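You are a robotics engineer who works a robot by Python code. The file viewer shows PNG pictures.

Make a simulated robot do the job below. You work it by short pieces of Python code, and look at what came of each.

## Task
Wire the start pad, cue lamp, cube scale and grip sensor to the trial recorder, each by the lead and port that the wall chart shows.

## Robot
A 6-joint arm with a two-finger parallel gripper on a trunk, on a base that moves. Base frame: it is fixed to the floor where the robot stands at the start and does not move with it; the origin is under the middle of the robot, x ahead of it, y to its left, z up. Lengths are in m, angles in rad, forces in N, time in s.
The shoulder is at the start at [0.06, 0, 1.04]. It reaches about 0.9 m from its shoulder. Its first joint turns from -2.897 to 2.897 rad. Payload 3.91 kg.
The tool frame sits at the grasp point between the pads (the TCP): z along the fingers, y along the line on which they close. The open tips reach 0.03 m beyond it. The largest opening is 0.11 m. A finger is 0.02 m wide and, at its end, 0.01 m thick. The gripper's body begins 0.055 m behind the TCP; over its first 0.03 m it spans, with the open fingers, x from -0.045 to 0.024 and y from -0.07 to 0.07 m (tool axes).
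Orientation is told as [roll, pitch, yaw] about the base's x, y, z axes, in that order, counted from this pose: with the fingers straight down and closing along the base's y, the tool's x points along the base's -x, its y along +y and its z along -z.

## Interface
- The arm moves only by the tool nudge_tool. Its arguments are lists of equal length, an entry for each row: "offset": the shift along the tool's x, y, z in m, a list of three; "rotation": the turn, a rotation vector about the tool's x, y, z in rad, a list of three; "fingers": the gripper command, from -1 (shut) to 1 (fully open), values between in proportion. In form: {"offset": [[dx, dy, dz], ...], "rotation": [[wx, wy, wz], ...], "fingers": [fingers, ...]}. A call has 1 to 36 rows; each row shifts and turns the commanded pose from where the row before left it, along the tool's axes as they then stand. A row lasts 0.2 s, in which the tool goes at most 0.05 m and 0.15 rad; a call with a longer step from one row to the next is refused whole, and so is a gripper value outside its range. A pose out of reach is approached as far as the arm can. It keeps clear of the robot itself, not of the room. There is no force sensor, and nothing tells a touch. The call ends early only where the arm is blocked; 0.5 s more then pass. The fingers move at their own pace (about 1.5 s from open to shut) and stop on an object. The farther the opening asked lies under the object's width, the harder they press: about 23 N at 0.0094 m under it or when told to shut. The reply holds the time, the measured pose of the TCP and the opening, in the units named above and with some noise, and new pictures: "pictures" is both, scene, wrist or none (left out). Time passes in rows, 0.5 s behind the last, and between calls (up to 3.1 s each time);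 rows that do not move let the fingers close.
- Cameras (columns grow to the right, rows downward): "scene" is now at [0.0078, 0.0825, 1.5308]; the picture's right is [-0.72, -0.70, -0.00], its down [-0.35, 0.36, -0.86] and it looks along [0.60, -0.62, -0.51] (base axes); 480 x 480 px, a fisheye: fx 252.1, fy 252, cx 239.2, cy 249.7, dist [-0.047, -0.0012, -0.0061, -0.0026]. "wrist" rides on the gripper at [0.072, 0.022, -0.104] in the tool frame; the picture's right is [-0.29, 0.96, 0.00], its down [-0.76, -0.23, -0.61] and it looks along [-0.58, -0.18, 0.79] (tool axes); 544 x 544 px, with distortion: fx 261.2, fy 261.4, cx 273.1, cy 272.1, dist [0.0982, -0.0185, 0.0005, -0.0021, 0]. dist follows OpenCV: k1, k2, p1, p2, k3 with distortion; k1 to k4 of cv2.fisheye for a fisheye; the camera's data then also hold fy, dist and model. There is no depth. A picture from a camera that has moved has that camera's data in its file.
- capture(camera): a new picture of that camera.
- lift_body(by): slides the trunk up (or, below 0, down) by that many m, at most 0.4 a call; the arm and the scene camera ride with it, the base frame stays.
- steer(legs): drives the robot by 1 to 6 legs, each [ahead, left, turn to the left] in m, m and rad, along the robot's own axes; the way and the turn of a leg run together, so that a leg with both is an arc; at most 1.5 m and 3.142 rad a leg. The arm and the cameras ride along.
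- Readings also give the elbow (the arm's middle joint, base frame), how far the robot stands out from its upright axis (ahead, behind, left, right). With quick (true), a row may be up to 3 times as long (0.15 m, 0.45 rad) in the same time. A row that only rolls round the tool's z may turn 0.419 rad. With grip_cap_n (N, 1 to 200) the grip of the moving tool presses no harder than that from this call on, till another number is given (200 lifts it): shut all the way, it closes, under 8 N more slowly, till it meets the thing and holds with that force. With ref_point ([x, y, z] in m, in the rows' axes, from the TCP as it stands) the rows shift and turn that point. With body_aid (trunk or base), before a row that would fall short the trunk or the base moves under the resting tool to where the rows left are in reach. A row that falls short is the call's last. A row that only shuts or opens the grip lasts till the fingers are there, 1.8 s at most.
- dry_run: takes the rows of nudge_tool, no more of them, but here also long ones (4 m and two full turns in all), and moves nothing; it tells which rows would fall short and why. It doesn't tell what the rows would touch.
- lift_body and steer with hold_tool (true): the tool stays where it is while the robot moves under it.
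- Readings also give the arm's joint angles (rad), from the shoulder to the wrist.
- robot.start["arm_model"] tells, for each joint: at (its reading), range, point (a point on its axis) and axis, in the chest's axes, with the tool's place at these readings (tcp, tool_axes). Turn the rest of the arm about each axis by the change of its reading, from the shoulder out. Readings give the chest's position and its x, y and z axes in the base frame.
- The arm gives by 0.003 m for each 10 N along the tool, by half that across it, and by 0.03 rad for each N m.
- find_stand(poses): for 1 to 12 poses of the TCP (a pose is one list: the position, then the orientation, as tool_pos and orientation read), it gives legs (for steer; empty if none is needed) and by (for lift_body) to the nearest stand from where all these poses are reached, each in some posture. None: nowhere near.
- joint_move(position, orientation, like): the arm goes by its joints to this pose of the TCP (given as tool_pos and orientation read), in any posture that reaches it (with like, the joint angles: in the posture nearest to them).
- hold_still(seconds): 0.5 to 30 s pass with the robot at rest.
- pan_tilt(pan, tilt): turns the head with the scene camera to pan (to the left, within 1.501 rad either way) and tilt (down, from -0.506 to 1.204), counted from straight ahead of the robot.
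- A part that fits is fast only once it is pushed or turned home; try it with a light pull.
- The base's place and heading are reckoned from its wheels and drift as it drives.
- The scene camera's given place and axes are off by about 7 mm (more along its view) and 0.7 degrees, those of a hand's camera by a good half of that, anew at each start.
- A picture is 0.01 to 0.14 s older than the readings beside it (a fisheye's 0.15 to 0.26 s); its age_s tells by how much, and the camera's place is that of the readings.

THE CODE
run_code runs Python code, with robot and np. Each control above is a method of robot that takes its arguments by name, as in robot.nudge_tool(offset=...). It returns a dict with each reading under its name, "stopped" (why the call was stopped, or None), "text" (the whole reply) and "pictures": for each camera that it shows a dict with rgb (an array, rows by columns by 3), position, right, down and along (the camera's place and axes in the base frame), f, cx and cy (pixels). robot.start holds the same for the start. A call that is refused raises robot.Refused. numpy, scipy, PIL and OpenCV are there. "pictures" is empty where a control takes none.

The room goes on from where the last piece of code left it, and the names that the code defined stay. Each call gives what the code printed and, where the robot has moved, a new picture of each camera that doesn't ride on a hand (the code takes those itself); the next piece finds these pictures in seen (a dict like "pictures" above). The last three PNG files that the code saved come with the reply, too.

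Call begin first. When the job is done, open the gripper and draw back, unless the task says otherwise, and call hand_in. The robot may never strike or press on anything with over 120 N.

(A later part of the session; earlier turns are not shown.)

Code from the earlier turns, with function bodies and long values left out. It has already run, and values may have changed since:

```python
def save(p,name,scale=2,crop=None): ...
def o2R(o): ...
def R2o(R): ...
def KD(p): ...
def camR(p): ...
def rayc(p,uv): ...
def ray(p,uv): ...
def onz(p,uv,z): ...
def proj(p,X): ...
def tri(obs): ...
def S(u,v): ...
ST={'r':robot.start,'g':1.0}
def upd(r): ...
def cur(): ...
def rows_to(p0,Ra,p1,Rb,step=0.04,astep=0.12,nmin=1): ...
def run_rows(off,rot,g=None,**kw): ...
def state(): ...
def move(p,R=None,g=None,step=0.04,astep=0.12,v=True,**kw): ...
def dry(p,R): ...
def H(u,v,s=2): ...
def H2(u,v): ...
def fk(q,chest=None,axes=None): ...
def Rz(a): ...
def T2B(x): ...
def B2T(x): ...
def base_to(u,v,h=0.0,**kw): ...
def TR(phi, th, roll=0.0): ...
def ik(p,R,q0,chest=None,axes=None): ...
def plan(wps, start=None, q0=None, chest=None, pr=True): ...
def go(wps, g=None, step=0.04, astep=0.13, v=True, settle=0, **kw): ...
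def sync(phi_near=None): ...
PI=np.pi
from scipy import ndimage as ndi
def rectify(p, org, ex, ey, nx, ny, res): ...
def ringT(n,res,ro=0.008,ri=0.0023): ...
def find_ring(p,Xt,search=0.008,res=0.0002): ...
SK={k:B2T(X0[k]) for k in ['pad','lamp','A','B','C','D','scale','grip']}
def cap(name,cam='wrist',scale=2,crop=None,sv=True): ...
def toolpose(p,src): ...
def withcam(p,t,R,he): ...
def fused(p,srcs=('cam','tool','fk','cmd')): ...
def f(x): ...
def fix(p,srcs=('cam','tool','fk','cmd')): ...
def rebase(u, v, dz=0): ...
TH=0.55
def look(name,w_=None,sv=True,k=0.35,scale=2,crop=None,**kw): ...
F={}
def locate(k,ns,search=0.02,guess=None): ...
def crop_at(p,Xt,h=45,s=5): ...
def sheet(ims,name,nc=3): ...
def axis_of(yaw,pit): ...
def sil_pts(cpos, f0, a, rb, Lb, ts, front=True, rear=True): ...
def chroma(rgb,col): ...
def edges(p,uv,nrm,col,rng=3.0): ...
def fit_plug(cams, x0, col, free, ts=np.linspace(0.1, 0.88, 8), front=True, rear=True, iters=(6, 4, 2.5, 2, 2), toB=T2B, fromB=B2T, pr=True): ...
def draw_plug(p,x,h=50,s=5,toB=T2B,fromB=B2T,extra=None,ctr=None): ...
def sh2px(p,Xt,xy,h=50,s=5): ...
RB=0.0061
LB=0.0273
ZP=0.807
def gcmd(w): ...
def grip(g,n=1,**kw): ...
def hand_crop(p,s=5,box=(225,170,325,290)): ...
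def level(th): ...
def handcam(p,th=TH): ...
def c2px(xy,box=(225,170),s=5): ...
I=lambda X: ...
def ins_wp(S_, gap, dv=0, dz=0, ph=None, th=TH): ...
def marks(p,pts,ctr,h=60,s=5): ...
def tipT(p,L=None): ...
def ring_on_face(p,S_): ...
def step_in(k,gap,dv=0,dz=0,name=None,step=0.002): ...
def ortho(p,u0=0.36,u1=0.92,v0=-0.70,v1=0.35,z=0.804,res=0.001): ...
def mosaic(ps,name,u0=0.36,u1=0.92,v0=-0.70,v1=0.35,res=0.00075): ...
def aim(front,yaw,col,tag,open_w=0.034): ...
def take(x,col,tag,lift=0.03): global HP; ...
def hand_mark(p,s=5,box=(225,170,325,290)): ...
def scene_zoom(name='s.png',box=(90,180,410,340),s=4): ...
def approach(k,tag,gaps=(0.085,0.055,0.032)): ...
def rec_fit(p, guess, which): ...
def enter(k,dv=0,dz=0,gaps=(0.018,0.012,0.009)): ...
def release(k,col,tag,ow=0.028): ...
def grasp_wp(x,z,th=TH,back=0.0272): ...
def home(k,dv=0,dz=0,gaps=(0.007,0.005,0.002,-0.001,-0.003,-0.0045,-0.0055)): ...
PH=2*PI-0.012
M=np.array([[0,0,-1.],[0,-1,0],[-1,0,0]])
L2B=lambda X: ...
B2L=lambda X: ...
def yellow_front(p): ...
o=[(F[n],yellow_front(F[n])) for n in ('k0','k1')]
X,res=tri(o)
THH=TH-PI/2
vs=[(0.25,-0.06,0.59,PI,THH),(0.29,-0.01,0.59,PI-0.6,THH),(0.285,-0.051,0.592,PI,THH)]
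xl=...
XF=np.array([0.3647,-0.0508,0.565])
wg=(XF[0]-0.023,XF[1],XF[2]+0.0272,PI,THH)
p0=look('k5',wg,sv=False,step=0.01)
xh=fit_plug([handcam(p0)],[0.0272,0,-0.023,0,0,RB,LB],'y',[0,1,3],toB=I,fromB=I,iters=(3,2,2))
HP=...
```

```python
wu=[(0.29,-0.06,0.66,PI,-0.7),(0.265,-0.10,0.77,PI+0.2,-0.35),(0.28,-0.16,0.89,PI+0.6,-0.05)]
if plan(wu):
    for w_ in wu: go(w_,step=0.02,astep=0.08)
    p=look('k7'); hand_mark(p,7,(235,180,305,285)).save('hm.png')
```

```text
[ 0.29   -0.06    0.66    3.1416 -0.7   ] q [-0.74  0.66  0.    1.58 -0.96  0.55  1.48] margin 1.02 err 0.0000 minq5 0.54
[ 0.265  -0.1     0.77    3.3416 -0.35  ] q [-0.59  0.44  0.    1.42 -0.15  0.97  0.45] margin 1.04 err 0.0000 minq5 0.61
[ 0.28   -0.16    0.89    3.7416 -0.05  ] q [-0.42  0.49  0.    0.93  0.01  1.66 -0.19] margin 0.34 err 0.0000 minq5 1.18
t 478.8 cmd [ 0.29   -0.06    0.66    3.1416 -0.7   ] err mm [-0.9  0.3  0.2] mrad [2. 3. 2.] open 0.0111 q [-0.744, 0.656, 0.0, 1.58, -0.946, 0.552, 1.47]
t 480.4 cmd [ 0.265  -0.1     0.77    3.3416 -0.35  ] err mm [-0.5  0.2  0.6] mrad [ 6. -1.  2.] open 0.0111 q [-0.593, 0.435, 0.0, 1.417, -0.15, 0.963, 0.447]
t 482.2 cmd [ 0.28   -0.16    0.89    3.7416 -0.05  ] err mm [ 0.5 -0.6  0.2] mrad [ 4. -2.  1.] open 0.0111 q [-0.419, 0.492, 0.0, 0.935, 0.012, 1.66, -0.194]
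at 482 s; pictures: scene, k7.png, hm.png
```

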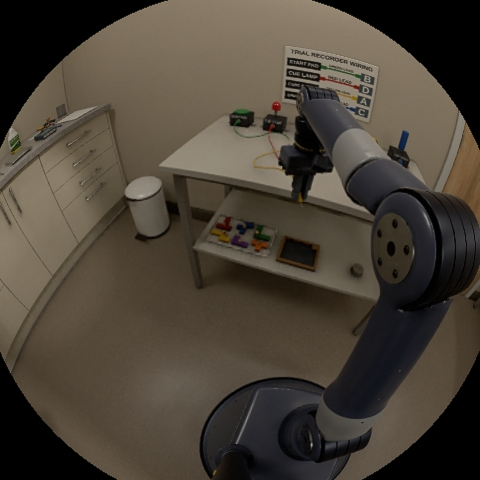

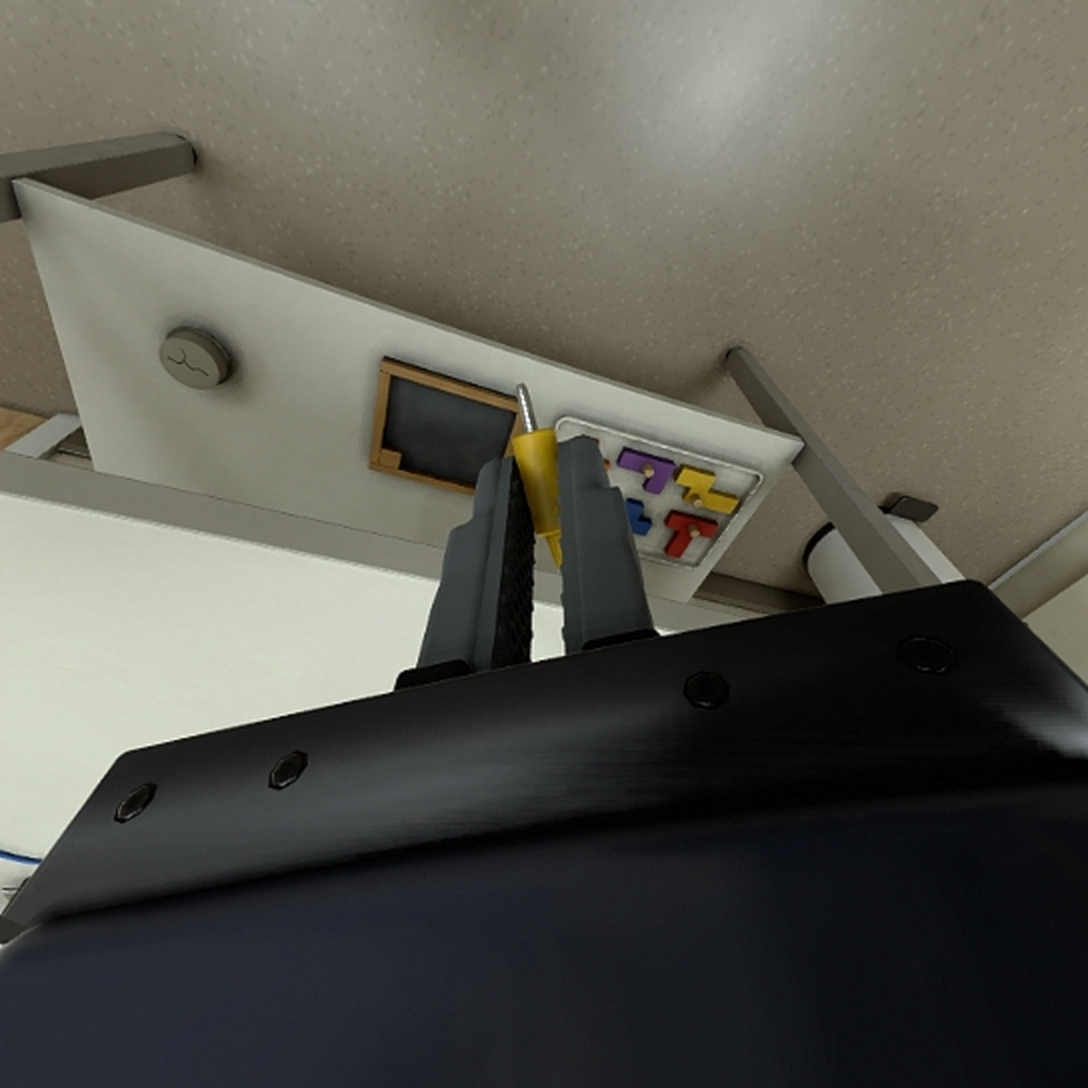

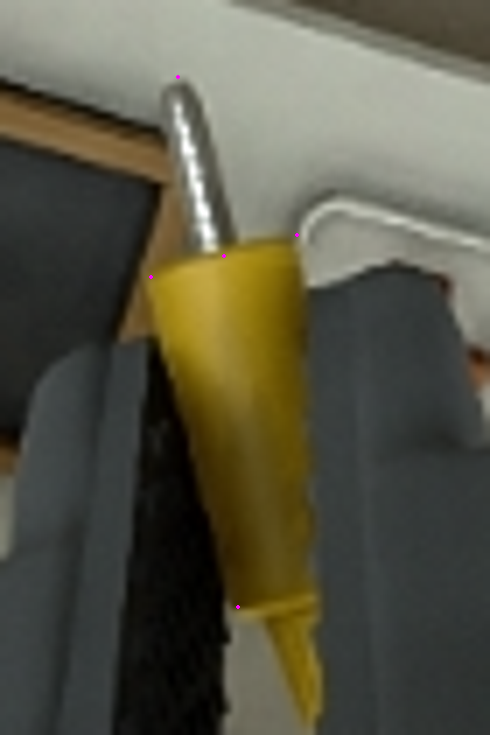

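```python
upd(robot.lift_body(by=0.24,hold_tool=True)); upd(robot.hold_still(seconds=0.5)); sync(); state()
wv=[(0.33,-0.22,0.94,4.0,0.25),(0.44,-0.36,0.95,4.4,TH)]
if plan(wv):
    go(wv,step=0.02,astep=0.08)
    r=base_to(0.03,-0.53,hold_tool=True); upd(robot.hold_still(seconds=0.5)); sync()
    upd(robot.pan_tilt(pan=0.15,tilt=0.8))
    p=look('k8'); scene_zoom(box=(100,170,380,360),s=4)
```

```text
sync [ 0.279  -0.1606  0.89    3.7401 -0.054 ]
t 486.8 pos [0.2408, -0.2137, 0.89] ori [0.0, -0.054, 0.395] open 0.0111 q [-0.419, 0.668, 0.0, 1.405, 0.014, 1.012, -0.199] base [-0.3, -0.3033, -0.214] chest z 0.9788
[ 0.33 -0.22  0.94  4.    0.25] q [-0.33  0.82  0.    0.99 -0.13  1.54 -0.52] margin 0.46 err 0.0000 minq5 1.29
[ 0.44 -0.36  0.95  4.4   0.55] q [-0.17  1.14  0.    0.44 -0.5   1.8  -1.16] margin 0.21 err 0.0000 minq5 1.63
t 490.1 cmd [ 0.44 -0.36  0.95  4.4   0.55] err mm [ 2.3  0.6 -0.8] mrad [-4.  0.  1.] open 0.0111 q [-0.168, 1.141, 0.0, 0.436, -0.503, 1.801, -1.161]
t 496.8 pos [0.3576, -0.4396, 0.95] ori [-0.003, 0.553, 1.058] open 0.0111 q [-0.63, 0.602, 0.0, 1.414, -0.319, 1.583, -0.569] base [-0.0799, -0.5262, -0.208] chest z 0.9794
base in table frame [ 0.0281 -0.5315  0.    ] -0.004500000000000004
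sync [ 0.439  -0.3583  0.95    4.4047  0.553 ]
at 498 s; pictures: scene, k8.png, s.png
```

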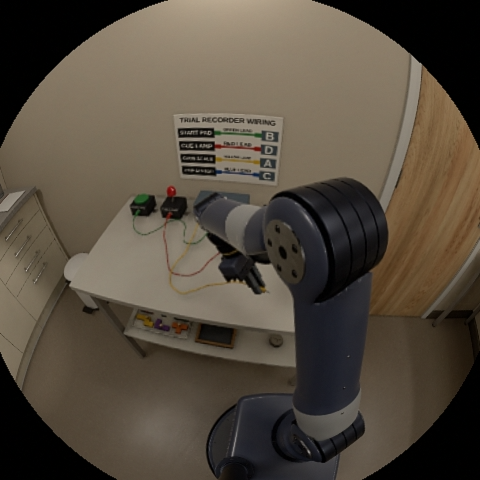

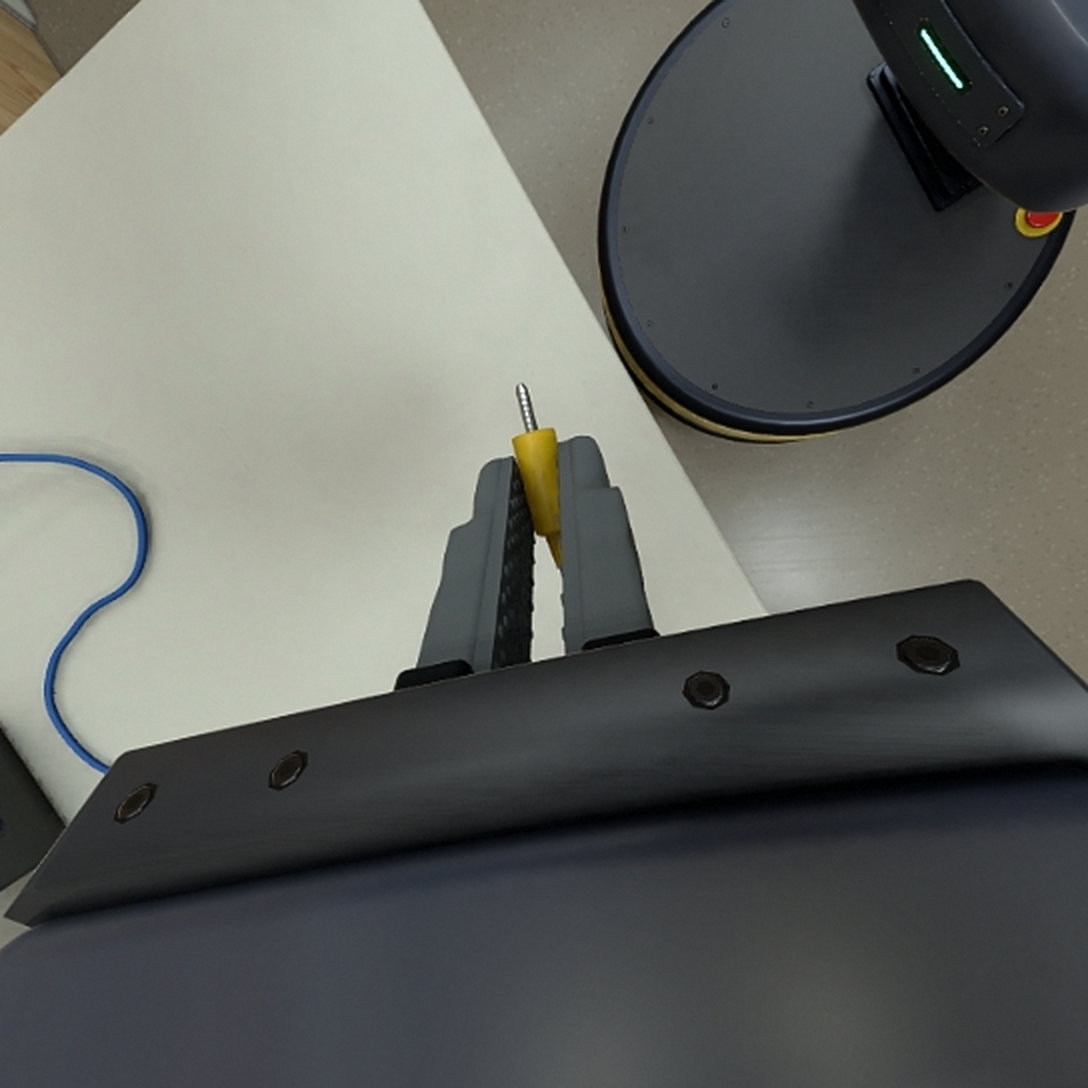

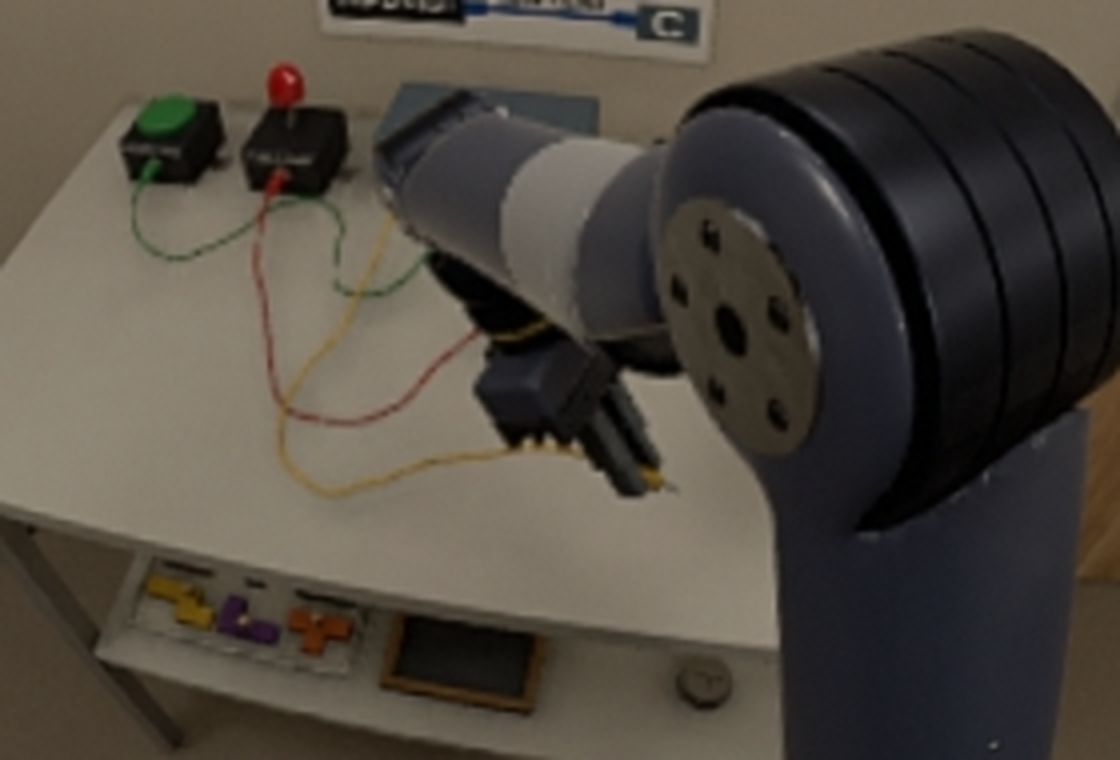

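```python
wd=[(0.545,-0.47,0.90,4.8,TH),(0.55,-0.47,0.845,4.8,TH)]
if plan(wd):
    look('k9',wd[0],sv=False,step=0.02); look('k9',wd[1],sv=False,step=0.015)
    look('k9',(0.55,-0.47,0.836,4.8,TH),sv=False,step=0.01)
    pa=look('k10',(0.55,-0.47,0.8312,4.8,TH),sv=False,step=0.005,k=0)
    grip(gcmd(0.015),2); grip(gcmd(0.03),3); pb=look('k11',k=0)
    sheet([hand_mark(q,7,(235,180,305,285)) for q in (pa,pb)],'hm.png')
    xh=fit_plug([handcam(pb)],[0.0272,0,-0.0242,0,0,RB,LB],'y',[0,1,3],toB=I,fromB=I)
```

```text
[ 0.545 -0.47   0.9    4.8    0.55 ] q [-0.36  0.7   0.    1.43 -0.56  1.23 -1.05] margin 0.50 err 0.0000 minq5 1.23
[ 0.55  -0.47   0.845  4.8    0.55 ] q [-0.36  0.8   0.    1.44 -0.59  1.13 -0.98] margin 0.83 err 0.0000 minq5 1.13
t 500.9 cmd [ 0.545 -0.47   0.9    4.8    0.55 ] err mm [-1.1  0.2 -0.9] mrad [-3.  3.  1.] open 0.0111 q [-0.367, 0.695, 0.0, 1.436, -0.564, 1.232, -1.049]
t 502.4 cmd [ 0.55  -0.47   0.845  4.8    0.55 ] err mm [-0.3  0.  -1.3] mrad [-3.  1.  2.] open 0.0111 q [-0.363, 0.805, 0.0, 1.442, -0.59, 1.131, -0.983]
t 503.4 cmd [ 0.55  -0.47   0.836  4.8    0.55 ] err mm [-0.1 -0.2 -1.1] mrad [-3.  3.  1.] open 0.0111 q [-0.363, 0.822, 0.0, 1.447, -0.595, 1.115, -0.969]
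t 504.3 cmd [ 0.55   -0.47    0.8312  4.8     0.55  ] err mm [ 1.1  0.9 -0.6] mrad [ 1.  2. -1.] open 0.0111 q [-0.363, 0.829, 0.0, 1.449, -0.599, 1.107, -0.963]
opening 0.0156
opening 0.0301
plug [ 0.0268 -0.0003 -0.0242  0.0075  0.      0.0061  0.0273] rms 0.24 n 24
at 506 s; pictures: scene, k11.png, hm.png
```

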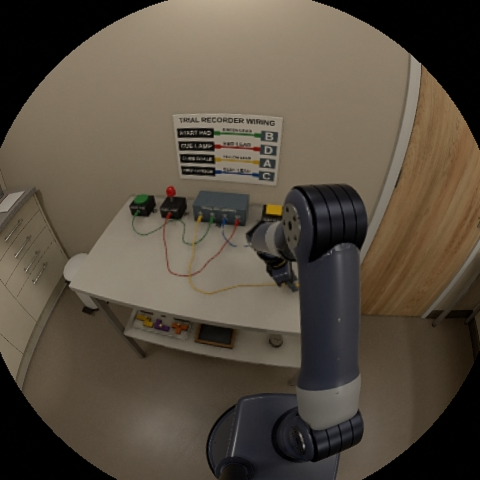

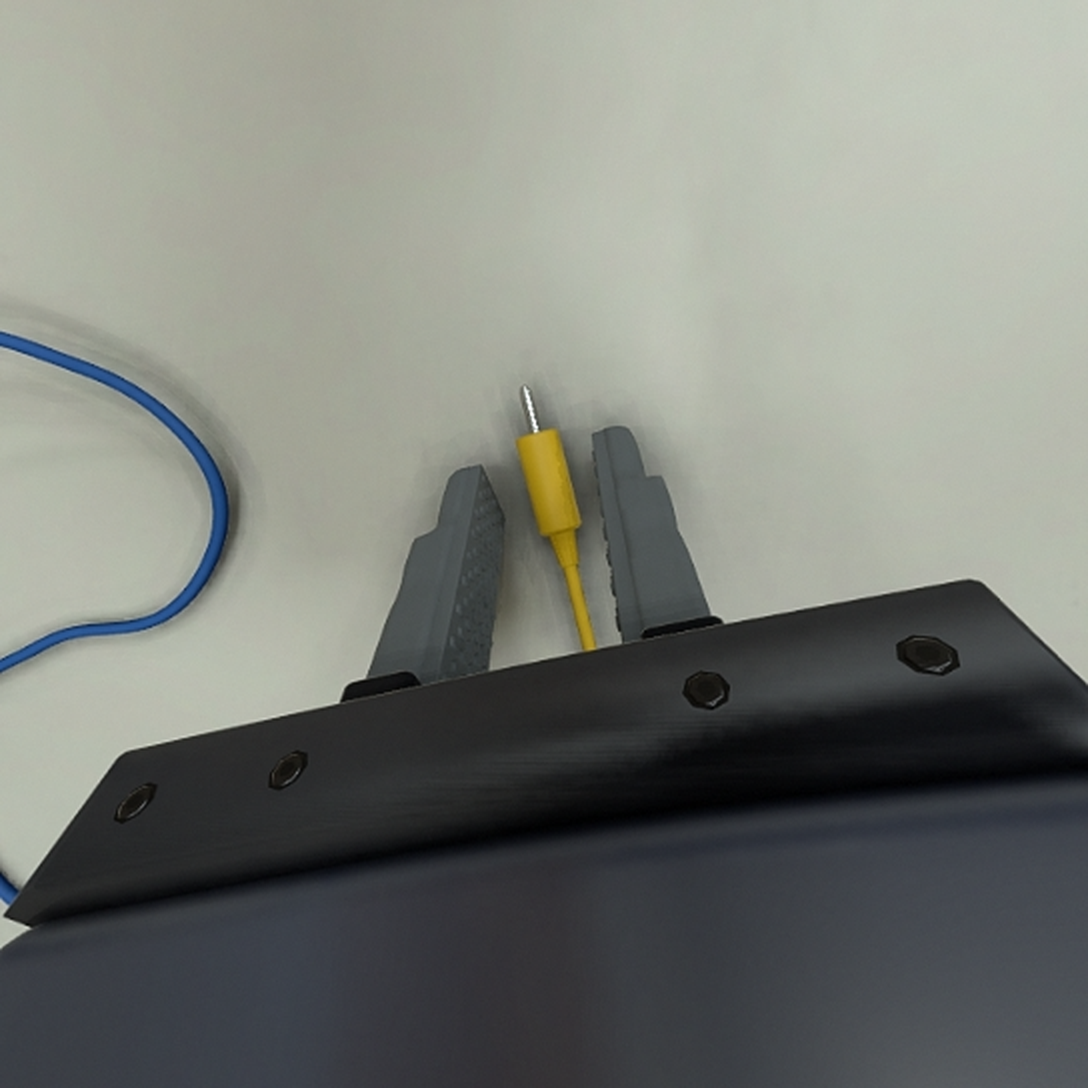

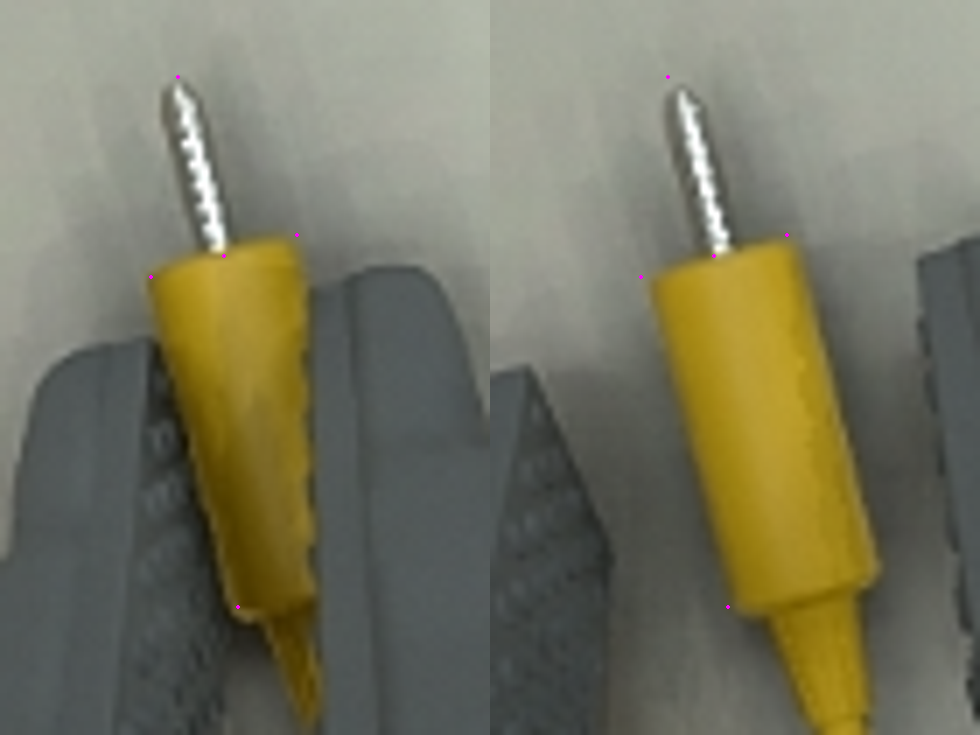

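```python
xy=fit_plug([pb],[*tipT(pb,0)[:2],ZP,4.8,0,RB,LB],'y',[0,1,3],iters=(3,2,2))
xy=take(xy,'y','yn'); HP[1]=0.0
wps=[(0.56,-0.47,0.92,4.9,TH),(0.65,-0.48,0.94,5.5,TH),(0.69,-0.40,0.91,PH,TH)]
if 0.009<ST['r']['opening']<0.013 and plan(wps+[(0.79,-0.395,0.855,PH,TH)]):
    go(wps,step=0.025,astep=0.1)
    SK['scale']=np.array([0.812,-0.396,0.8305])
    approach('scale','yn',gaps=(0.078,0.054,0.034))
    sheet([hand_mark(F[n],7,(235,180,305,285)) for n in ('yn0','yn2','ynn2')],'hm.png')
```

```text
plug [ 0.5519 -0.4969  0.807   4.8055  0.      0.0061  0.0273] rms 0.23 n 24
t 508.0 cmd [ 0.5496 -0.4695  0.8309  4.8047  0.55  ] err mm [-0.6  0.4 -0.7] mrad [3. 1. 4.] open 0.0301 q [-0.363, 0.826, 0.0, 1.452, -0.599, 1.098, -0.969]
opening 0.0111
plug [ 0.0276  0.0003 -0.0238  0.0029  0.      0.0061  0.0273] rms 0.27 n 24
z [0.8309 0.8307 0.8309] HP [ 0.0276  0.0003 -0.0238]
t 510.5 cmd [ 0.5496 -0.4695  0.8609  4.8047  0.55  ] err mm [ 2.3  0.6 -0.1] mrad [ 3.  2. -8.] open 0.0111 q [-0.361, 0.773, 0.0, 1.436, -0.578, 1.161, -1.007]
[ 0.56 -0.47  0.92  4.9   0.55] q [-0.36  0.67  0.    1.4  -0.58  1.23 -1.16] margin 0.78 err 0.0000 minq5 1.19
[ 0.65 -0.48  0.94  5.5   0.55] q [-0.26  0.69  0.    1.3  -0.59  0.94 -1.8 ] margin 0.87 err 0.0000 minq5 0.94
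[ 0.69   -0.4     0.91    6.2712  0.55  ] q [-0.27  0.76  0.    1.29 -0.26  0.58 -2.69] margin 0.31 err 0.0000 minq5 0.58
[ 0.79   -0.395   0.855   6.2712  0.55  ] q [-0.23  1.08  0.    0.84 -0.19  0.68 -2.79] margin 0.22 err 0.0000 minq5 0.60
t 514.4 cmd [ 0.69   -0.4     0.91    6.2712  0.55  ] err mm [ 0.6 -0.6  0. ] mrad [ 2. -5. -5.] open 0.0111 q [-0.269, 0.754, 0.0, 1.288, -0.264, 0.578, -2.681]
t 516.3 cmd [ 0.7064 -0.3947  0.8543  6.2712  0.55  ] err mm [ 0.7 -1.   1. ] mrad [ 1. -6. -8.] open 0.0111 q [-0.271, 0.878, 0.0, 1.253, -0.311, 0.49, -2.625]
ring [ 0.8122 -0.3942  0.8305] 0.98 tip [ 0.7487 -0.3963  0.8316]
t 517.4 cmd [ 0.7305 -0.3932  0.8543  6.2712  0.55  ] err mm [-1.  -0.2 -0.5] mrad [ 1. -4.  0.] open 0.0111 q [-0.262, 0.93, 0.0, 1.15, -0.269, 0.538, -2.684]
ring [ 0.8116 -0.3947  0.8305] 0.97 tip [ 0.7719 -0.3939  0.8309]
t 518.3 cmd [ 0.7502 -0.3938  0.8543  6.2712  0.55  ] err mm [ 0.1 -1.3  0.1] mrad [ 1. -4.  0.] open 0.0111 q [-0.253, 0.977, 0.0, 1.059, -0.243, 0.578, -2.721]
ring [ 0.812  -0.3951  0.8305] 0.97 tip [ 0.7918 -0.395   0.8309]
tri [ 0.8117 -0.3947  0.831 ]
socket scale [ 0.8119 -0.3948  0.8305]
at 518 s; pictures: scene, ynn1.png, sheet.png, hm.png
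```

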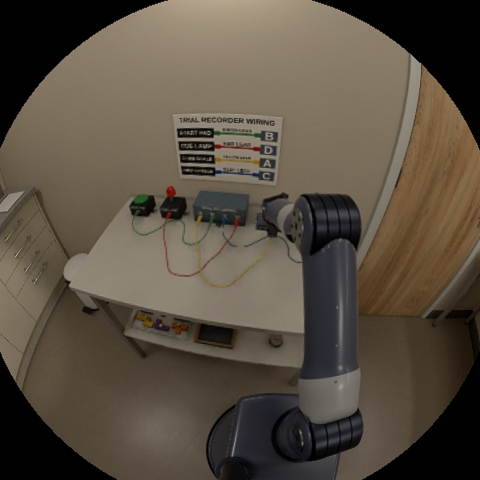

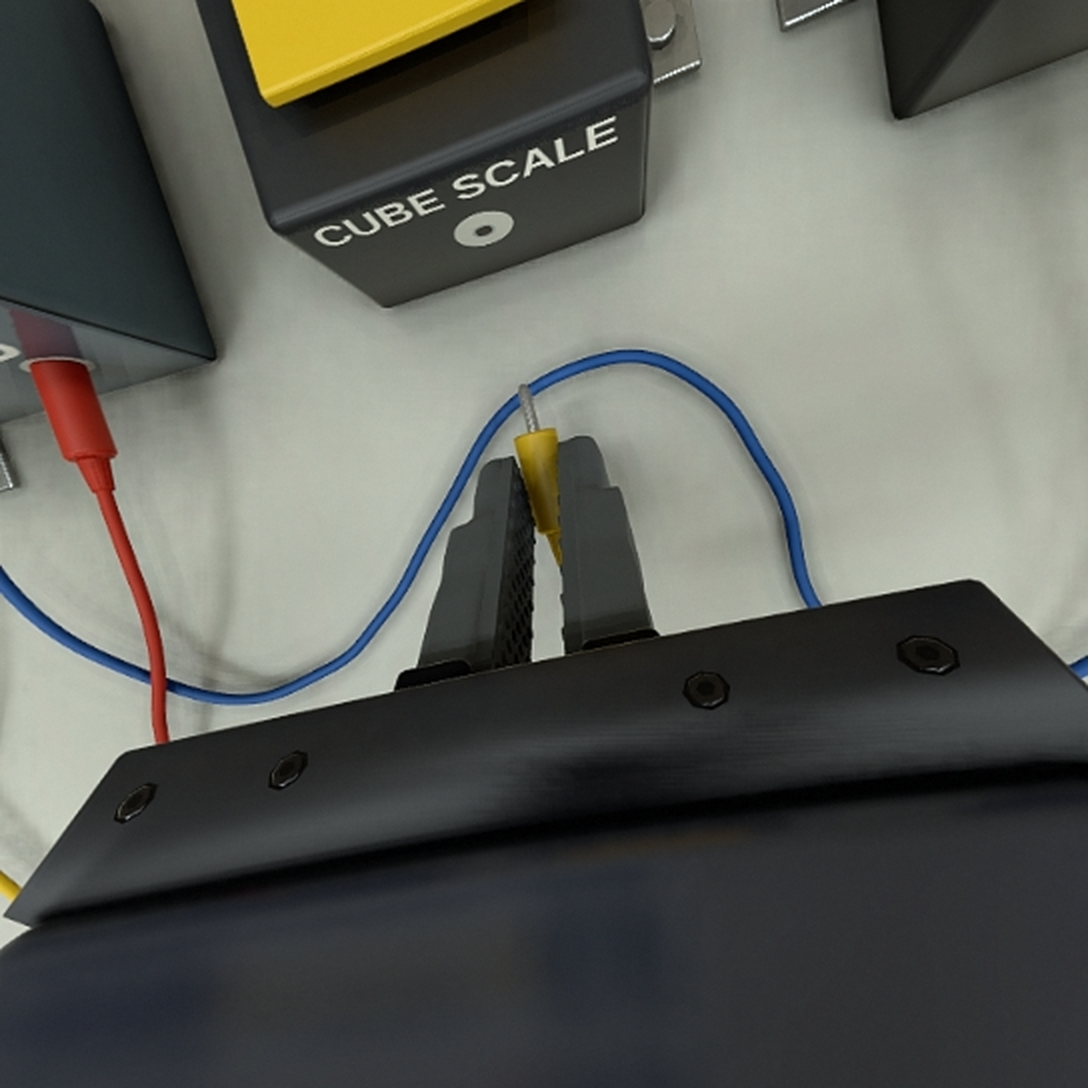

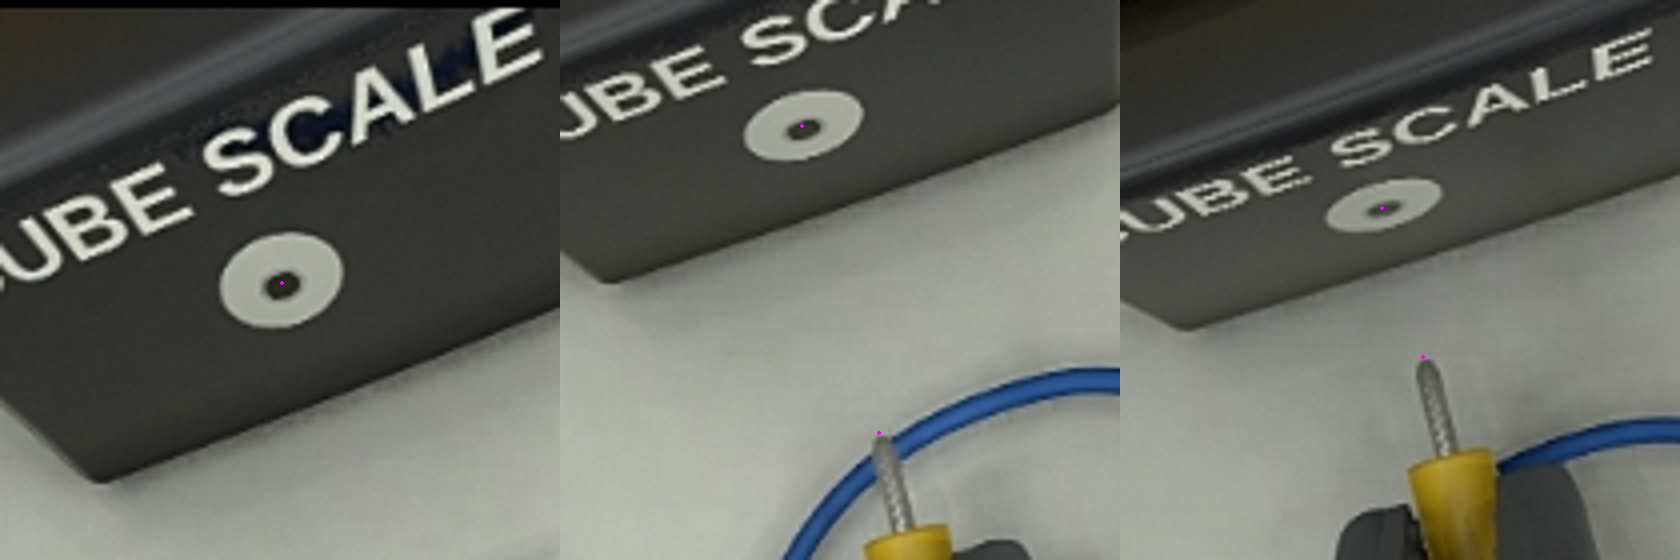

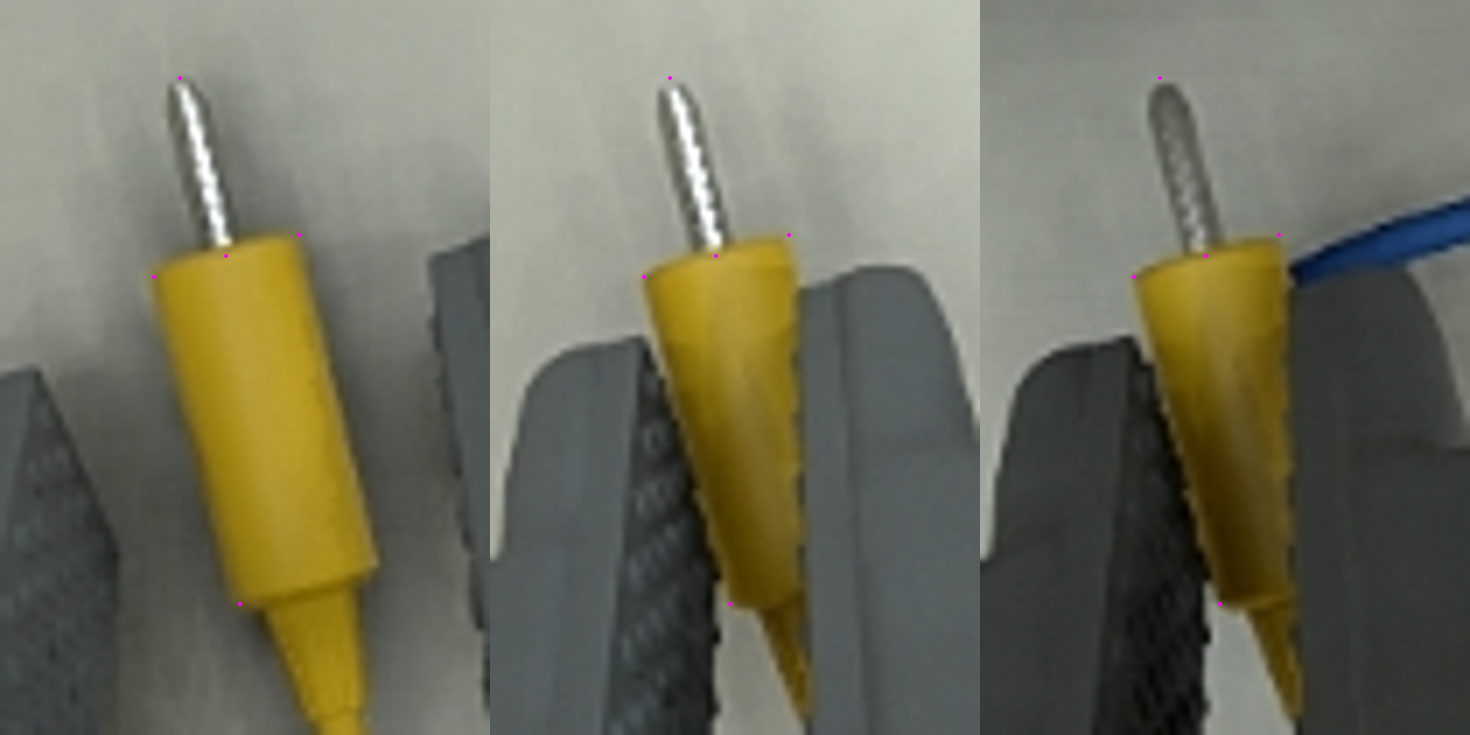

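```python
HP[0]=0.0274
p=look('x',ins_wp(SK['scale'],0.024,0.0001),sv=False); print(ring_on_face(p,SK['scale']),tipT(p))
enter('scale',0.0002,0.0)
```

```text
t 519.2 cmd [ 0.7605 -0.3941  0.8543  6.2712  0.55  ] err mm [-0.2  0.6  0.2] mrad [-1.  4.  1.] open 0.0111 q [-0.248, 1.005, 0.0, 0.998, -0.223, 0.618, -2.744]
(array([ 0.8121, -0.3947,  0.8305]), 0.954953134059906) [ 0.802  -0.3943  0.8311]
gap 18.0 err [0.3 0.4 1.3] [1. 5. 2.] front-socket [-17.8   0.9   1.2] open 0.0111
gap 12.0 err [ 0.9 -0.2  1. ] [-1.  3.  1.] front-socket [-11.1   0.2   0.9] open 0.0111
gap 9.0 err [-0.9 -0.1  0.8] [-1.  6.  2.] front-socket [-10.1   0.2   0.7] open 0.0111
at 522 s; pictures: scene, sheet.png
```

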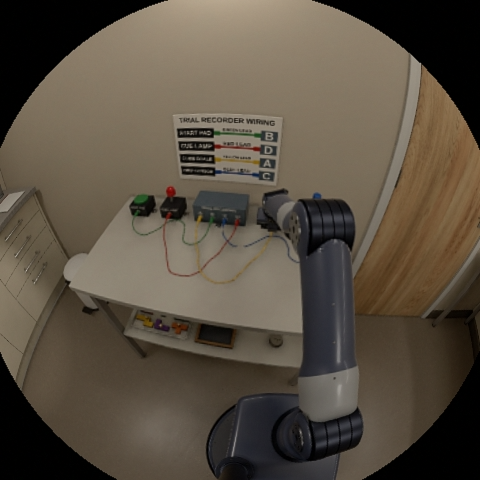

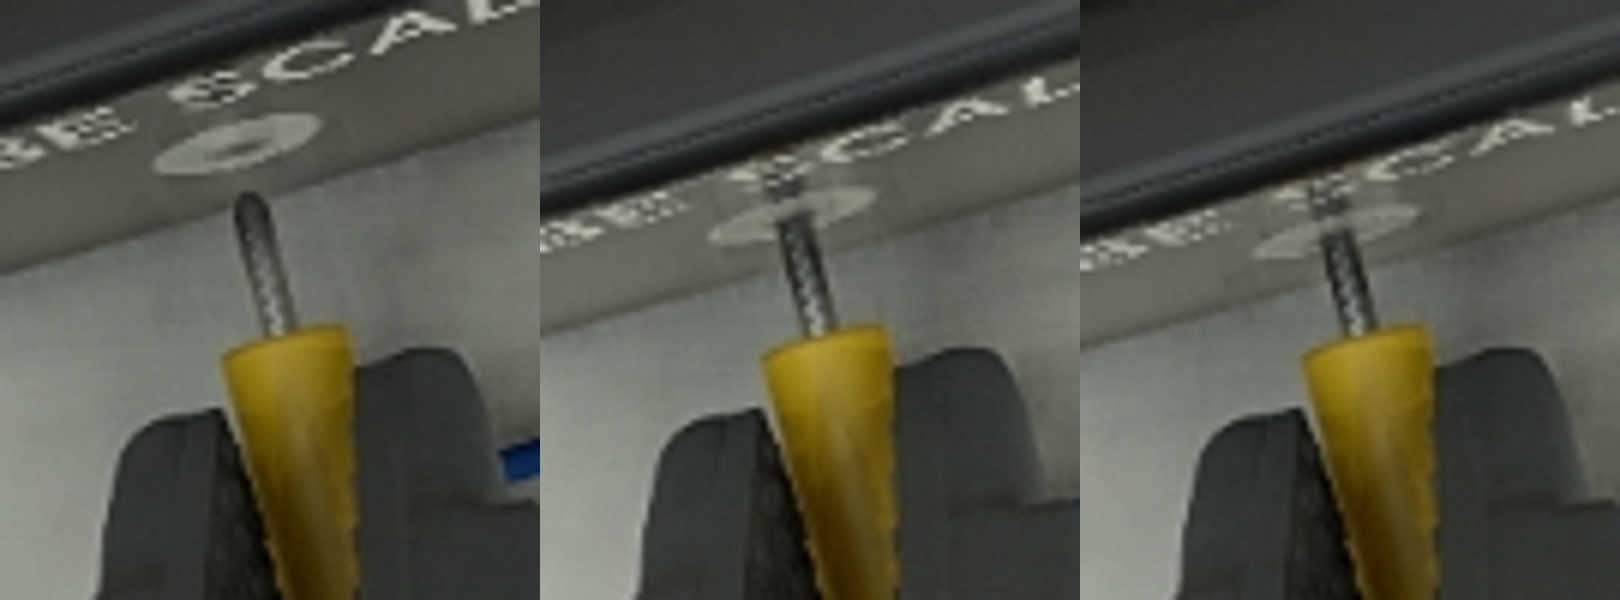

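```python
home('scale',0.0002,0.0)
```

```text
gap 7.0 err [-0.8  0.3  0.9] [-1.  8.  2.] front-socket [-8.   0.6  0.7] open 0.0111
gap 5.0 err [-1.2 -0.1  0.5] [-1.  4. -1.] front-socket [-6.3  0.1  0.4] open 0.0111
gap 2.0 err [-2.8  0.   1.1] [-2.  9. -1.] front-socket [-5.   0.2  0.9] open 0.0111
gap -1.0 err [-2.4  0.6  1.2] [-3.  9. -2.] front-socket [-1.6  0.6  1. ] open 0.0111
gap -3.0 err [-2.1  0.5  1. ] [-3.  9. -1.] front-socket [0.7 0.5 0.7] open 0.0111
gap -4.5 err [-4.2  0.5  0.6] [-4. 13. -1.] front-socket [-0.1  0.5  0.2] open 0.0111
gap -5.5 err [-5.2  0.7  0.2] [-4. 16. -3.] front-socket [-0.1  0.6 -0.2] open 0.0111
gap 1.3 err [1.8 0.3 0.3] [-3.  1. -3.] front-socket [0.5 0.4 0.3] open 0.0111
gap -3.4 err [-2.7  0.6 -0.1] [-3.  9. -1.] front-socket [ 0.5  0.6 -0.3] open 0.0111
gap -0.3 err [ 0.4  0.5 -0.1] [-2.  4. -0.] front-socket [ 0.7  0.7 -0.2] open 0.0111
at 531 s; pictures: scene, sheet.png
```

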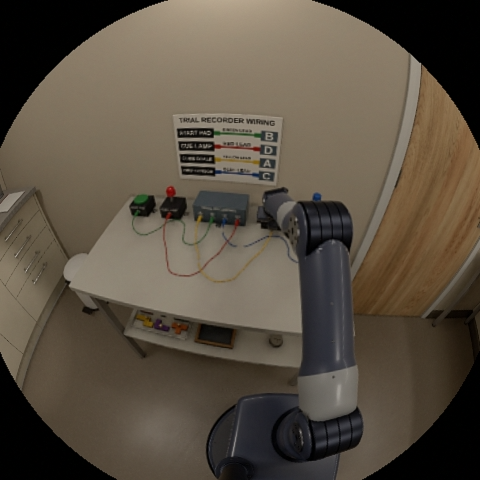

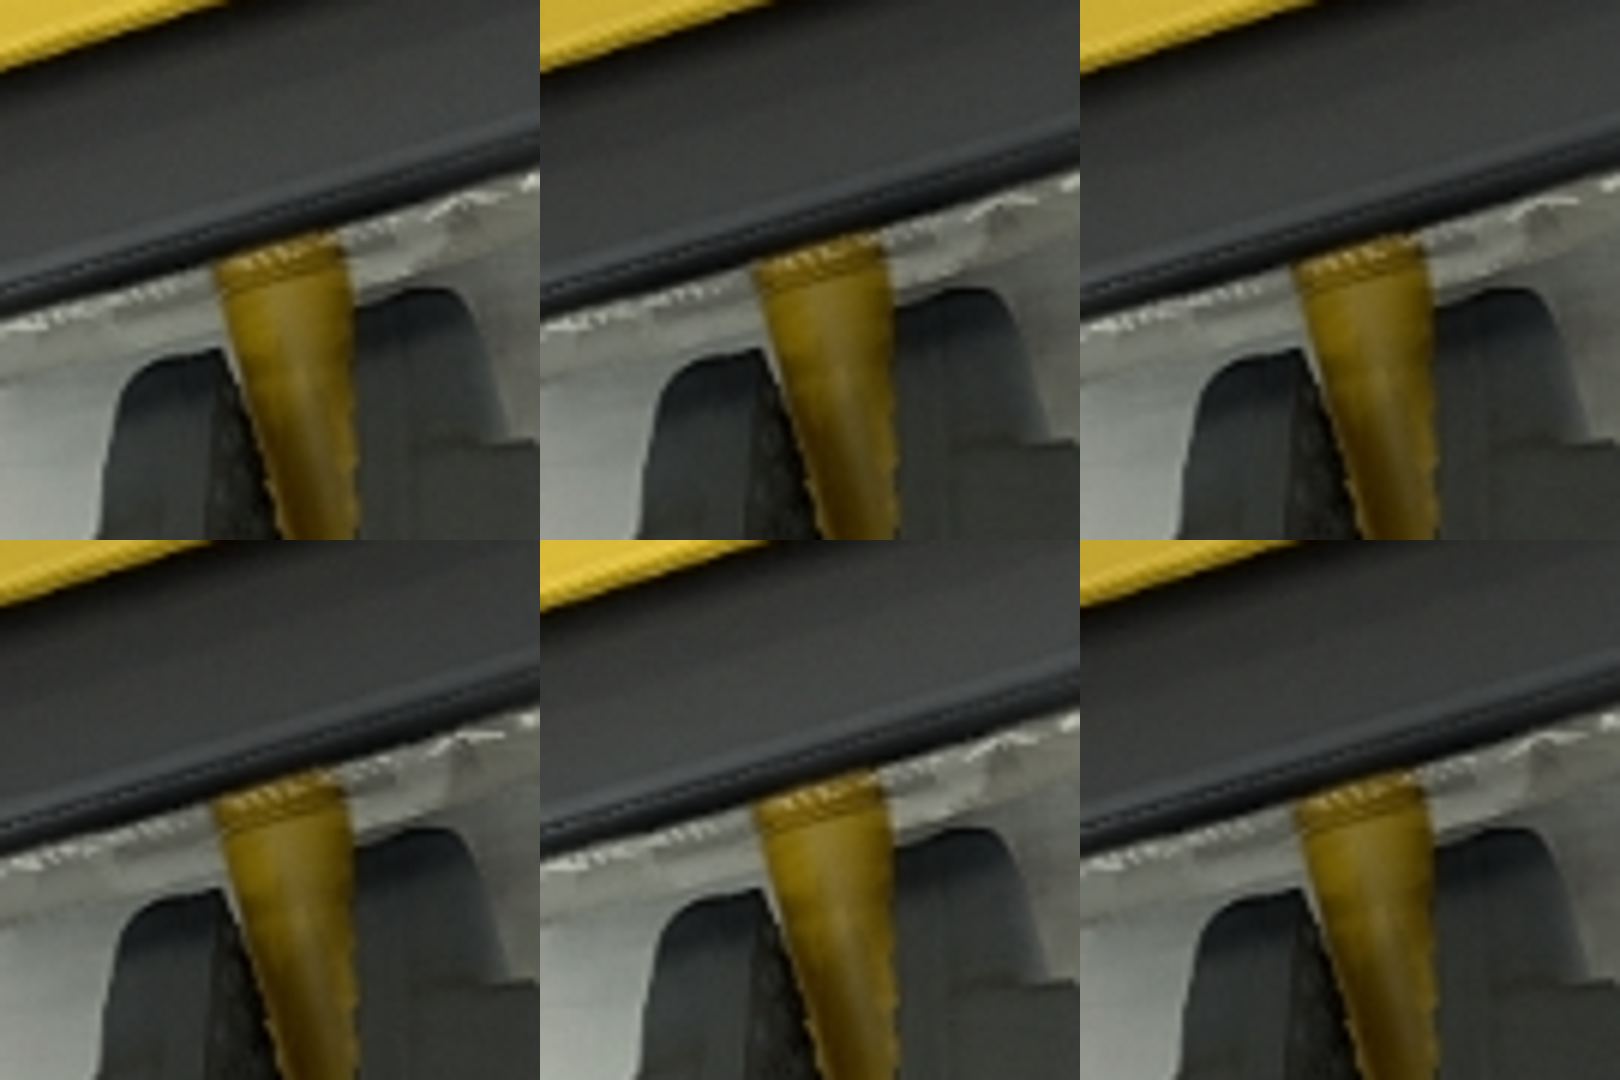

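```python
release('scale','y','yn')
vs=[(0.73,-0.48,0.95,2*PI-0.35,TH),(0.73,-0.20,0.94,2*PI-0.0,TH)]
if plan(vs):
    pa=look('z0',vs[0],sv=False,g=1.0); pb=look('z1',vs[1],sv=True)
    ims=[crop_at(pa,[0.80,-0.55,0.83],40,5),crop_at(pa,[0.80,-0.395,0.83],40,5)]+[crop_at(pb,[0.80,v,0.83],40,5) for v in (-0.11,-0.16,-0.21,-0.26)]
    sheet(ims,'sheet.png')
```

```text
opening 0.0281
t 533.8 cmd [ 0.7448 -0.3943  0.9143  6.2712  0.55  ] err mm [0.2 0.3 1. ] mrad [-2. -3. -0.] open 0.0281 q [-0.257, 0.881, 0.0, 1.04, -0.215, 0.691, -2.754]
plug [ 0.8123 -0.3942  0.8305  6.265   0.      0.0061  0.0273] rms 0.15 n 20
plug front minus socket, mm [0.4 0.5 0. ]
[ 0.73   -0.48    0.95    5.9332  0.55  ] q [-0.17  0.79  0.    1.09 -0.36  0.8  -2.44] margin 0.41 err 0.0000 minq5 0.74
[ 0.73   -0.2     0.94    6.2832  0.55  ] q [-0.56  1.04  0.    0.65 -0.33  0.99 -2.47] margin 0.53 err 0.0000 minq5 0.82
t 535.1 cmd [ 0.73   -0.48    0.95    5.9332  0.55  ] err mm [-0.   0.4  0.6] mrad [ 3.  2. -5.] open 0.11 q [-0.169, 0.792, 0.0, 1.084, -0.36, 0.806, -2.436]
t 537.4 cmd [ 0.73   -0.2     0.94    6.2832  0.55  ] err mm [ 1.  -0.3  0. ] mrad [ 3.  2. -2.] open 0.11 q [-0.559, 1.049, 0.0, 0.642, -0.328, 0.995, -2.473]
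at 537 s; pictures: scene, yno.png, z1.png, sheet.png
```

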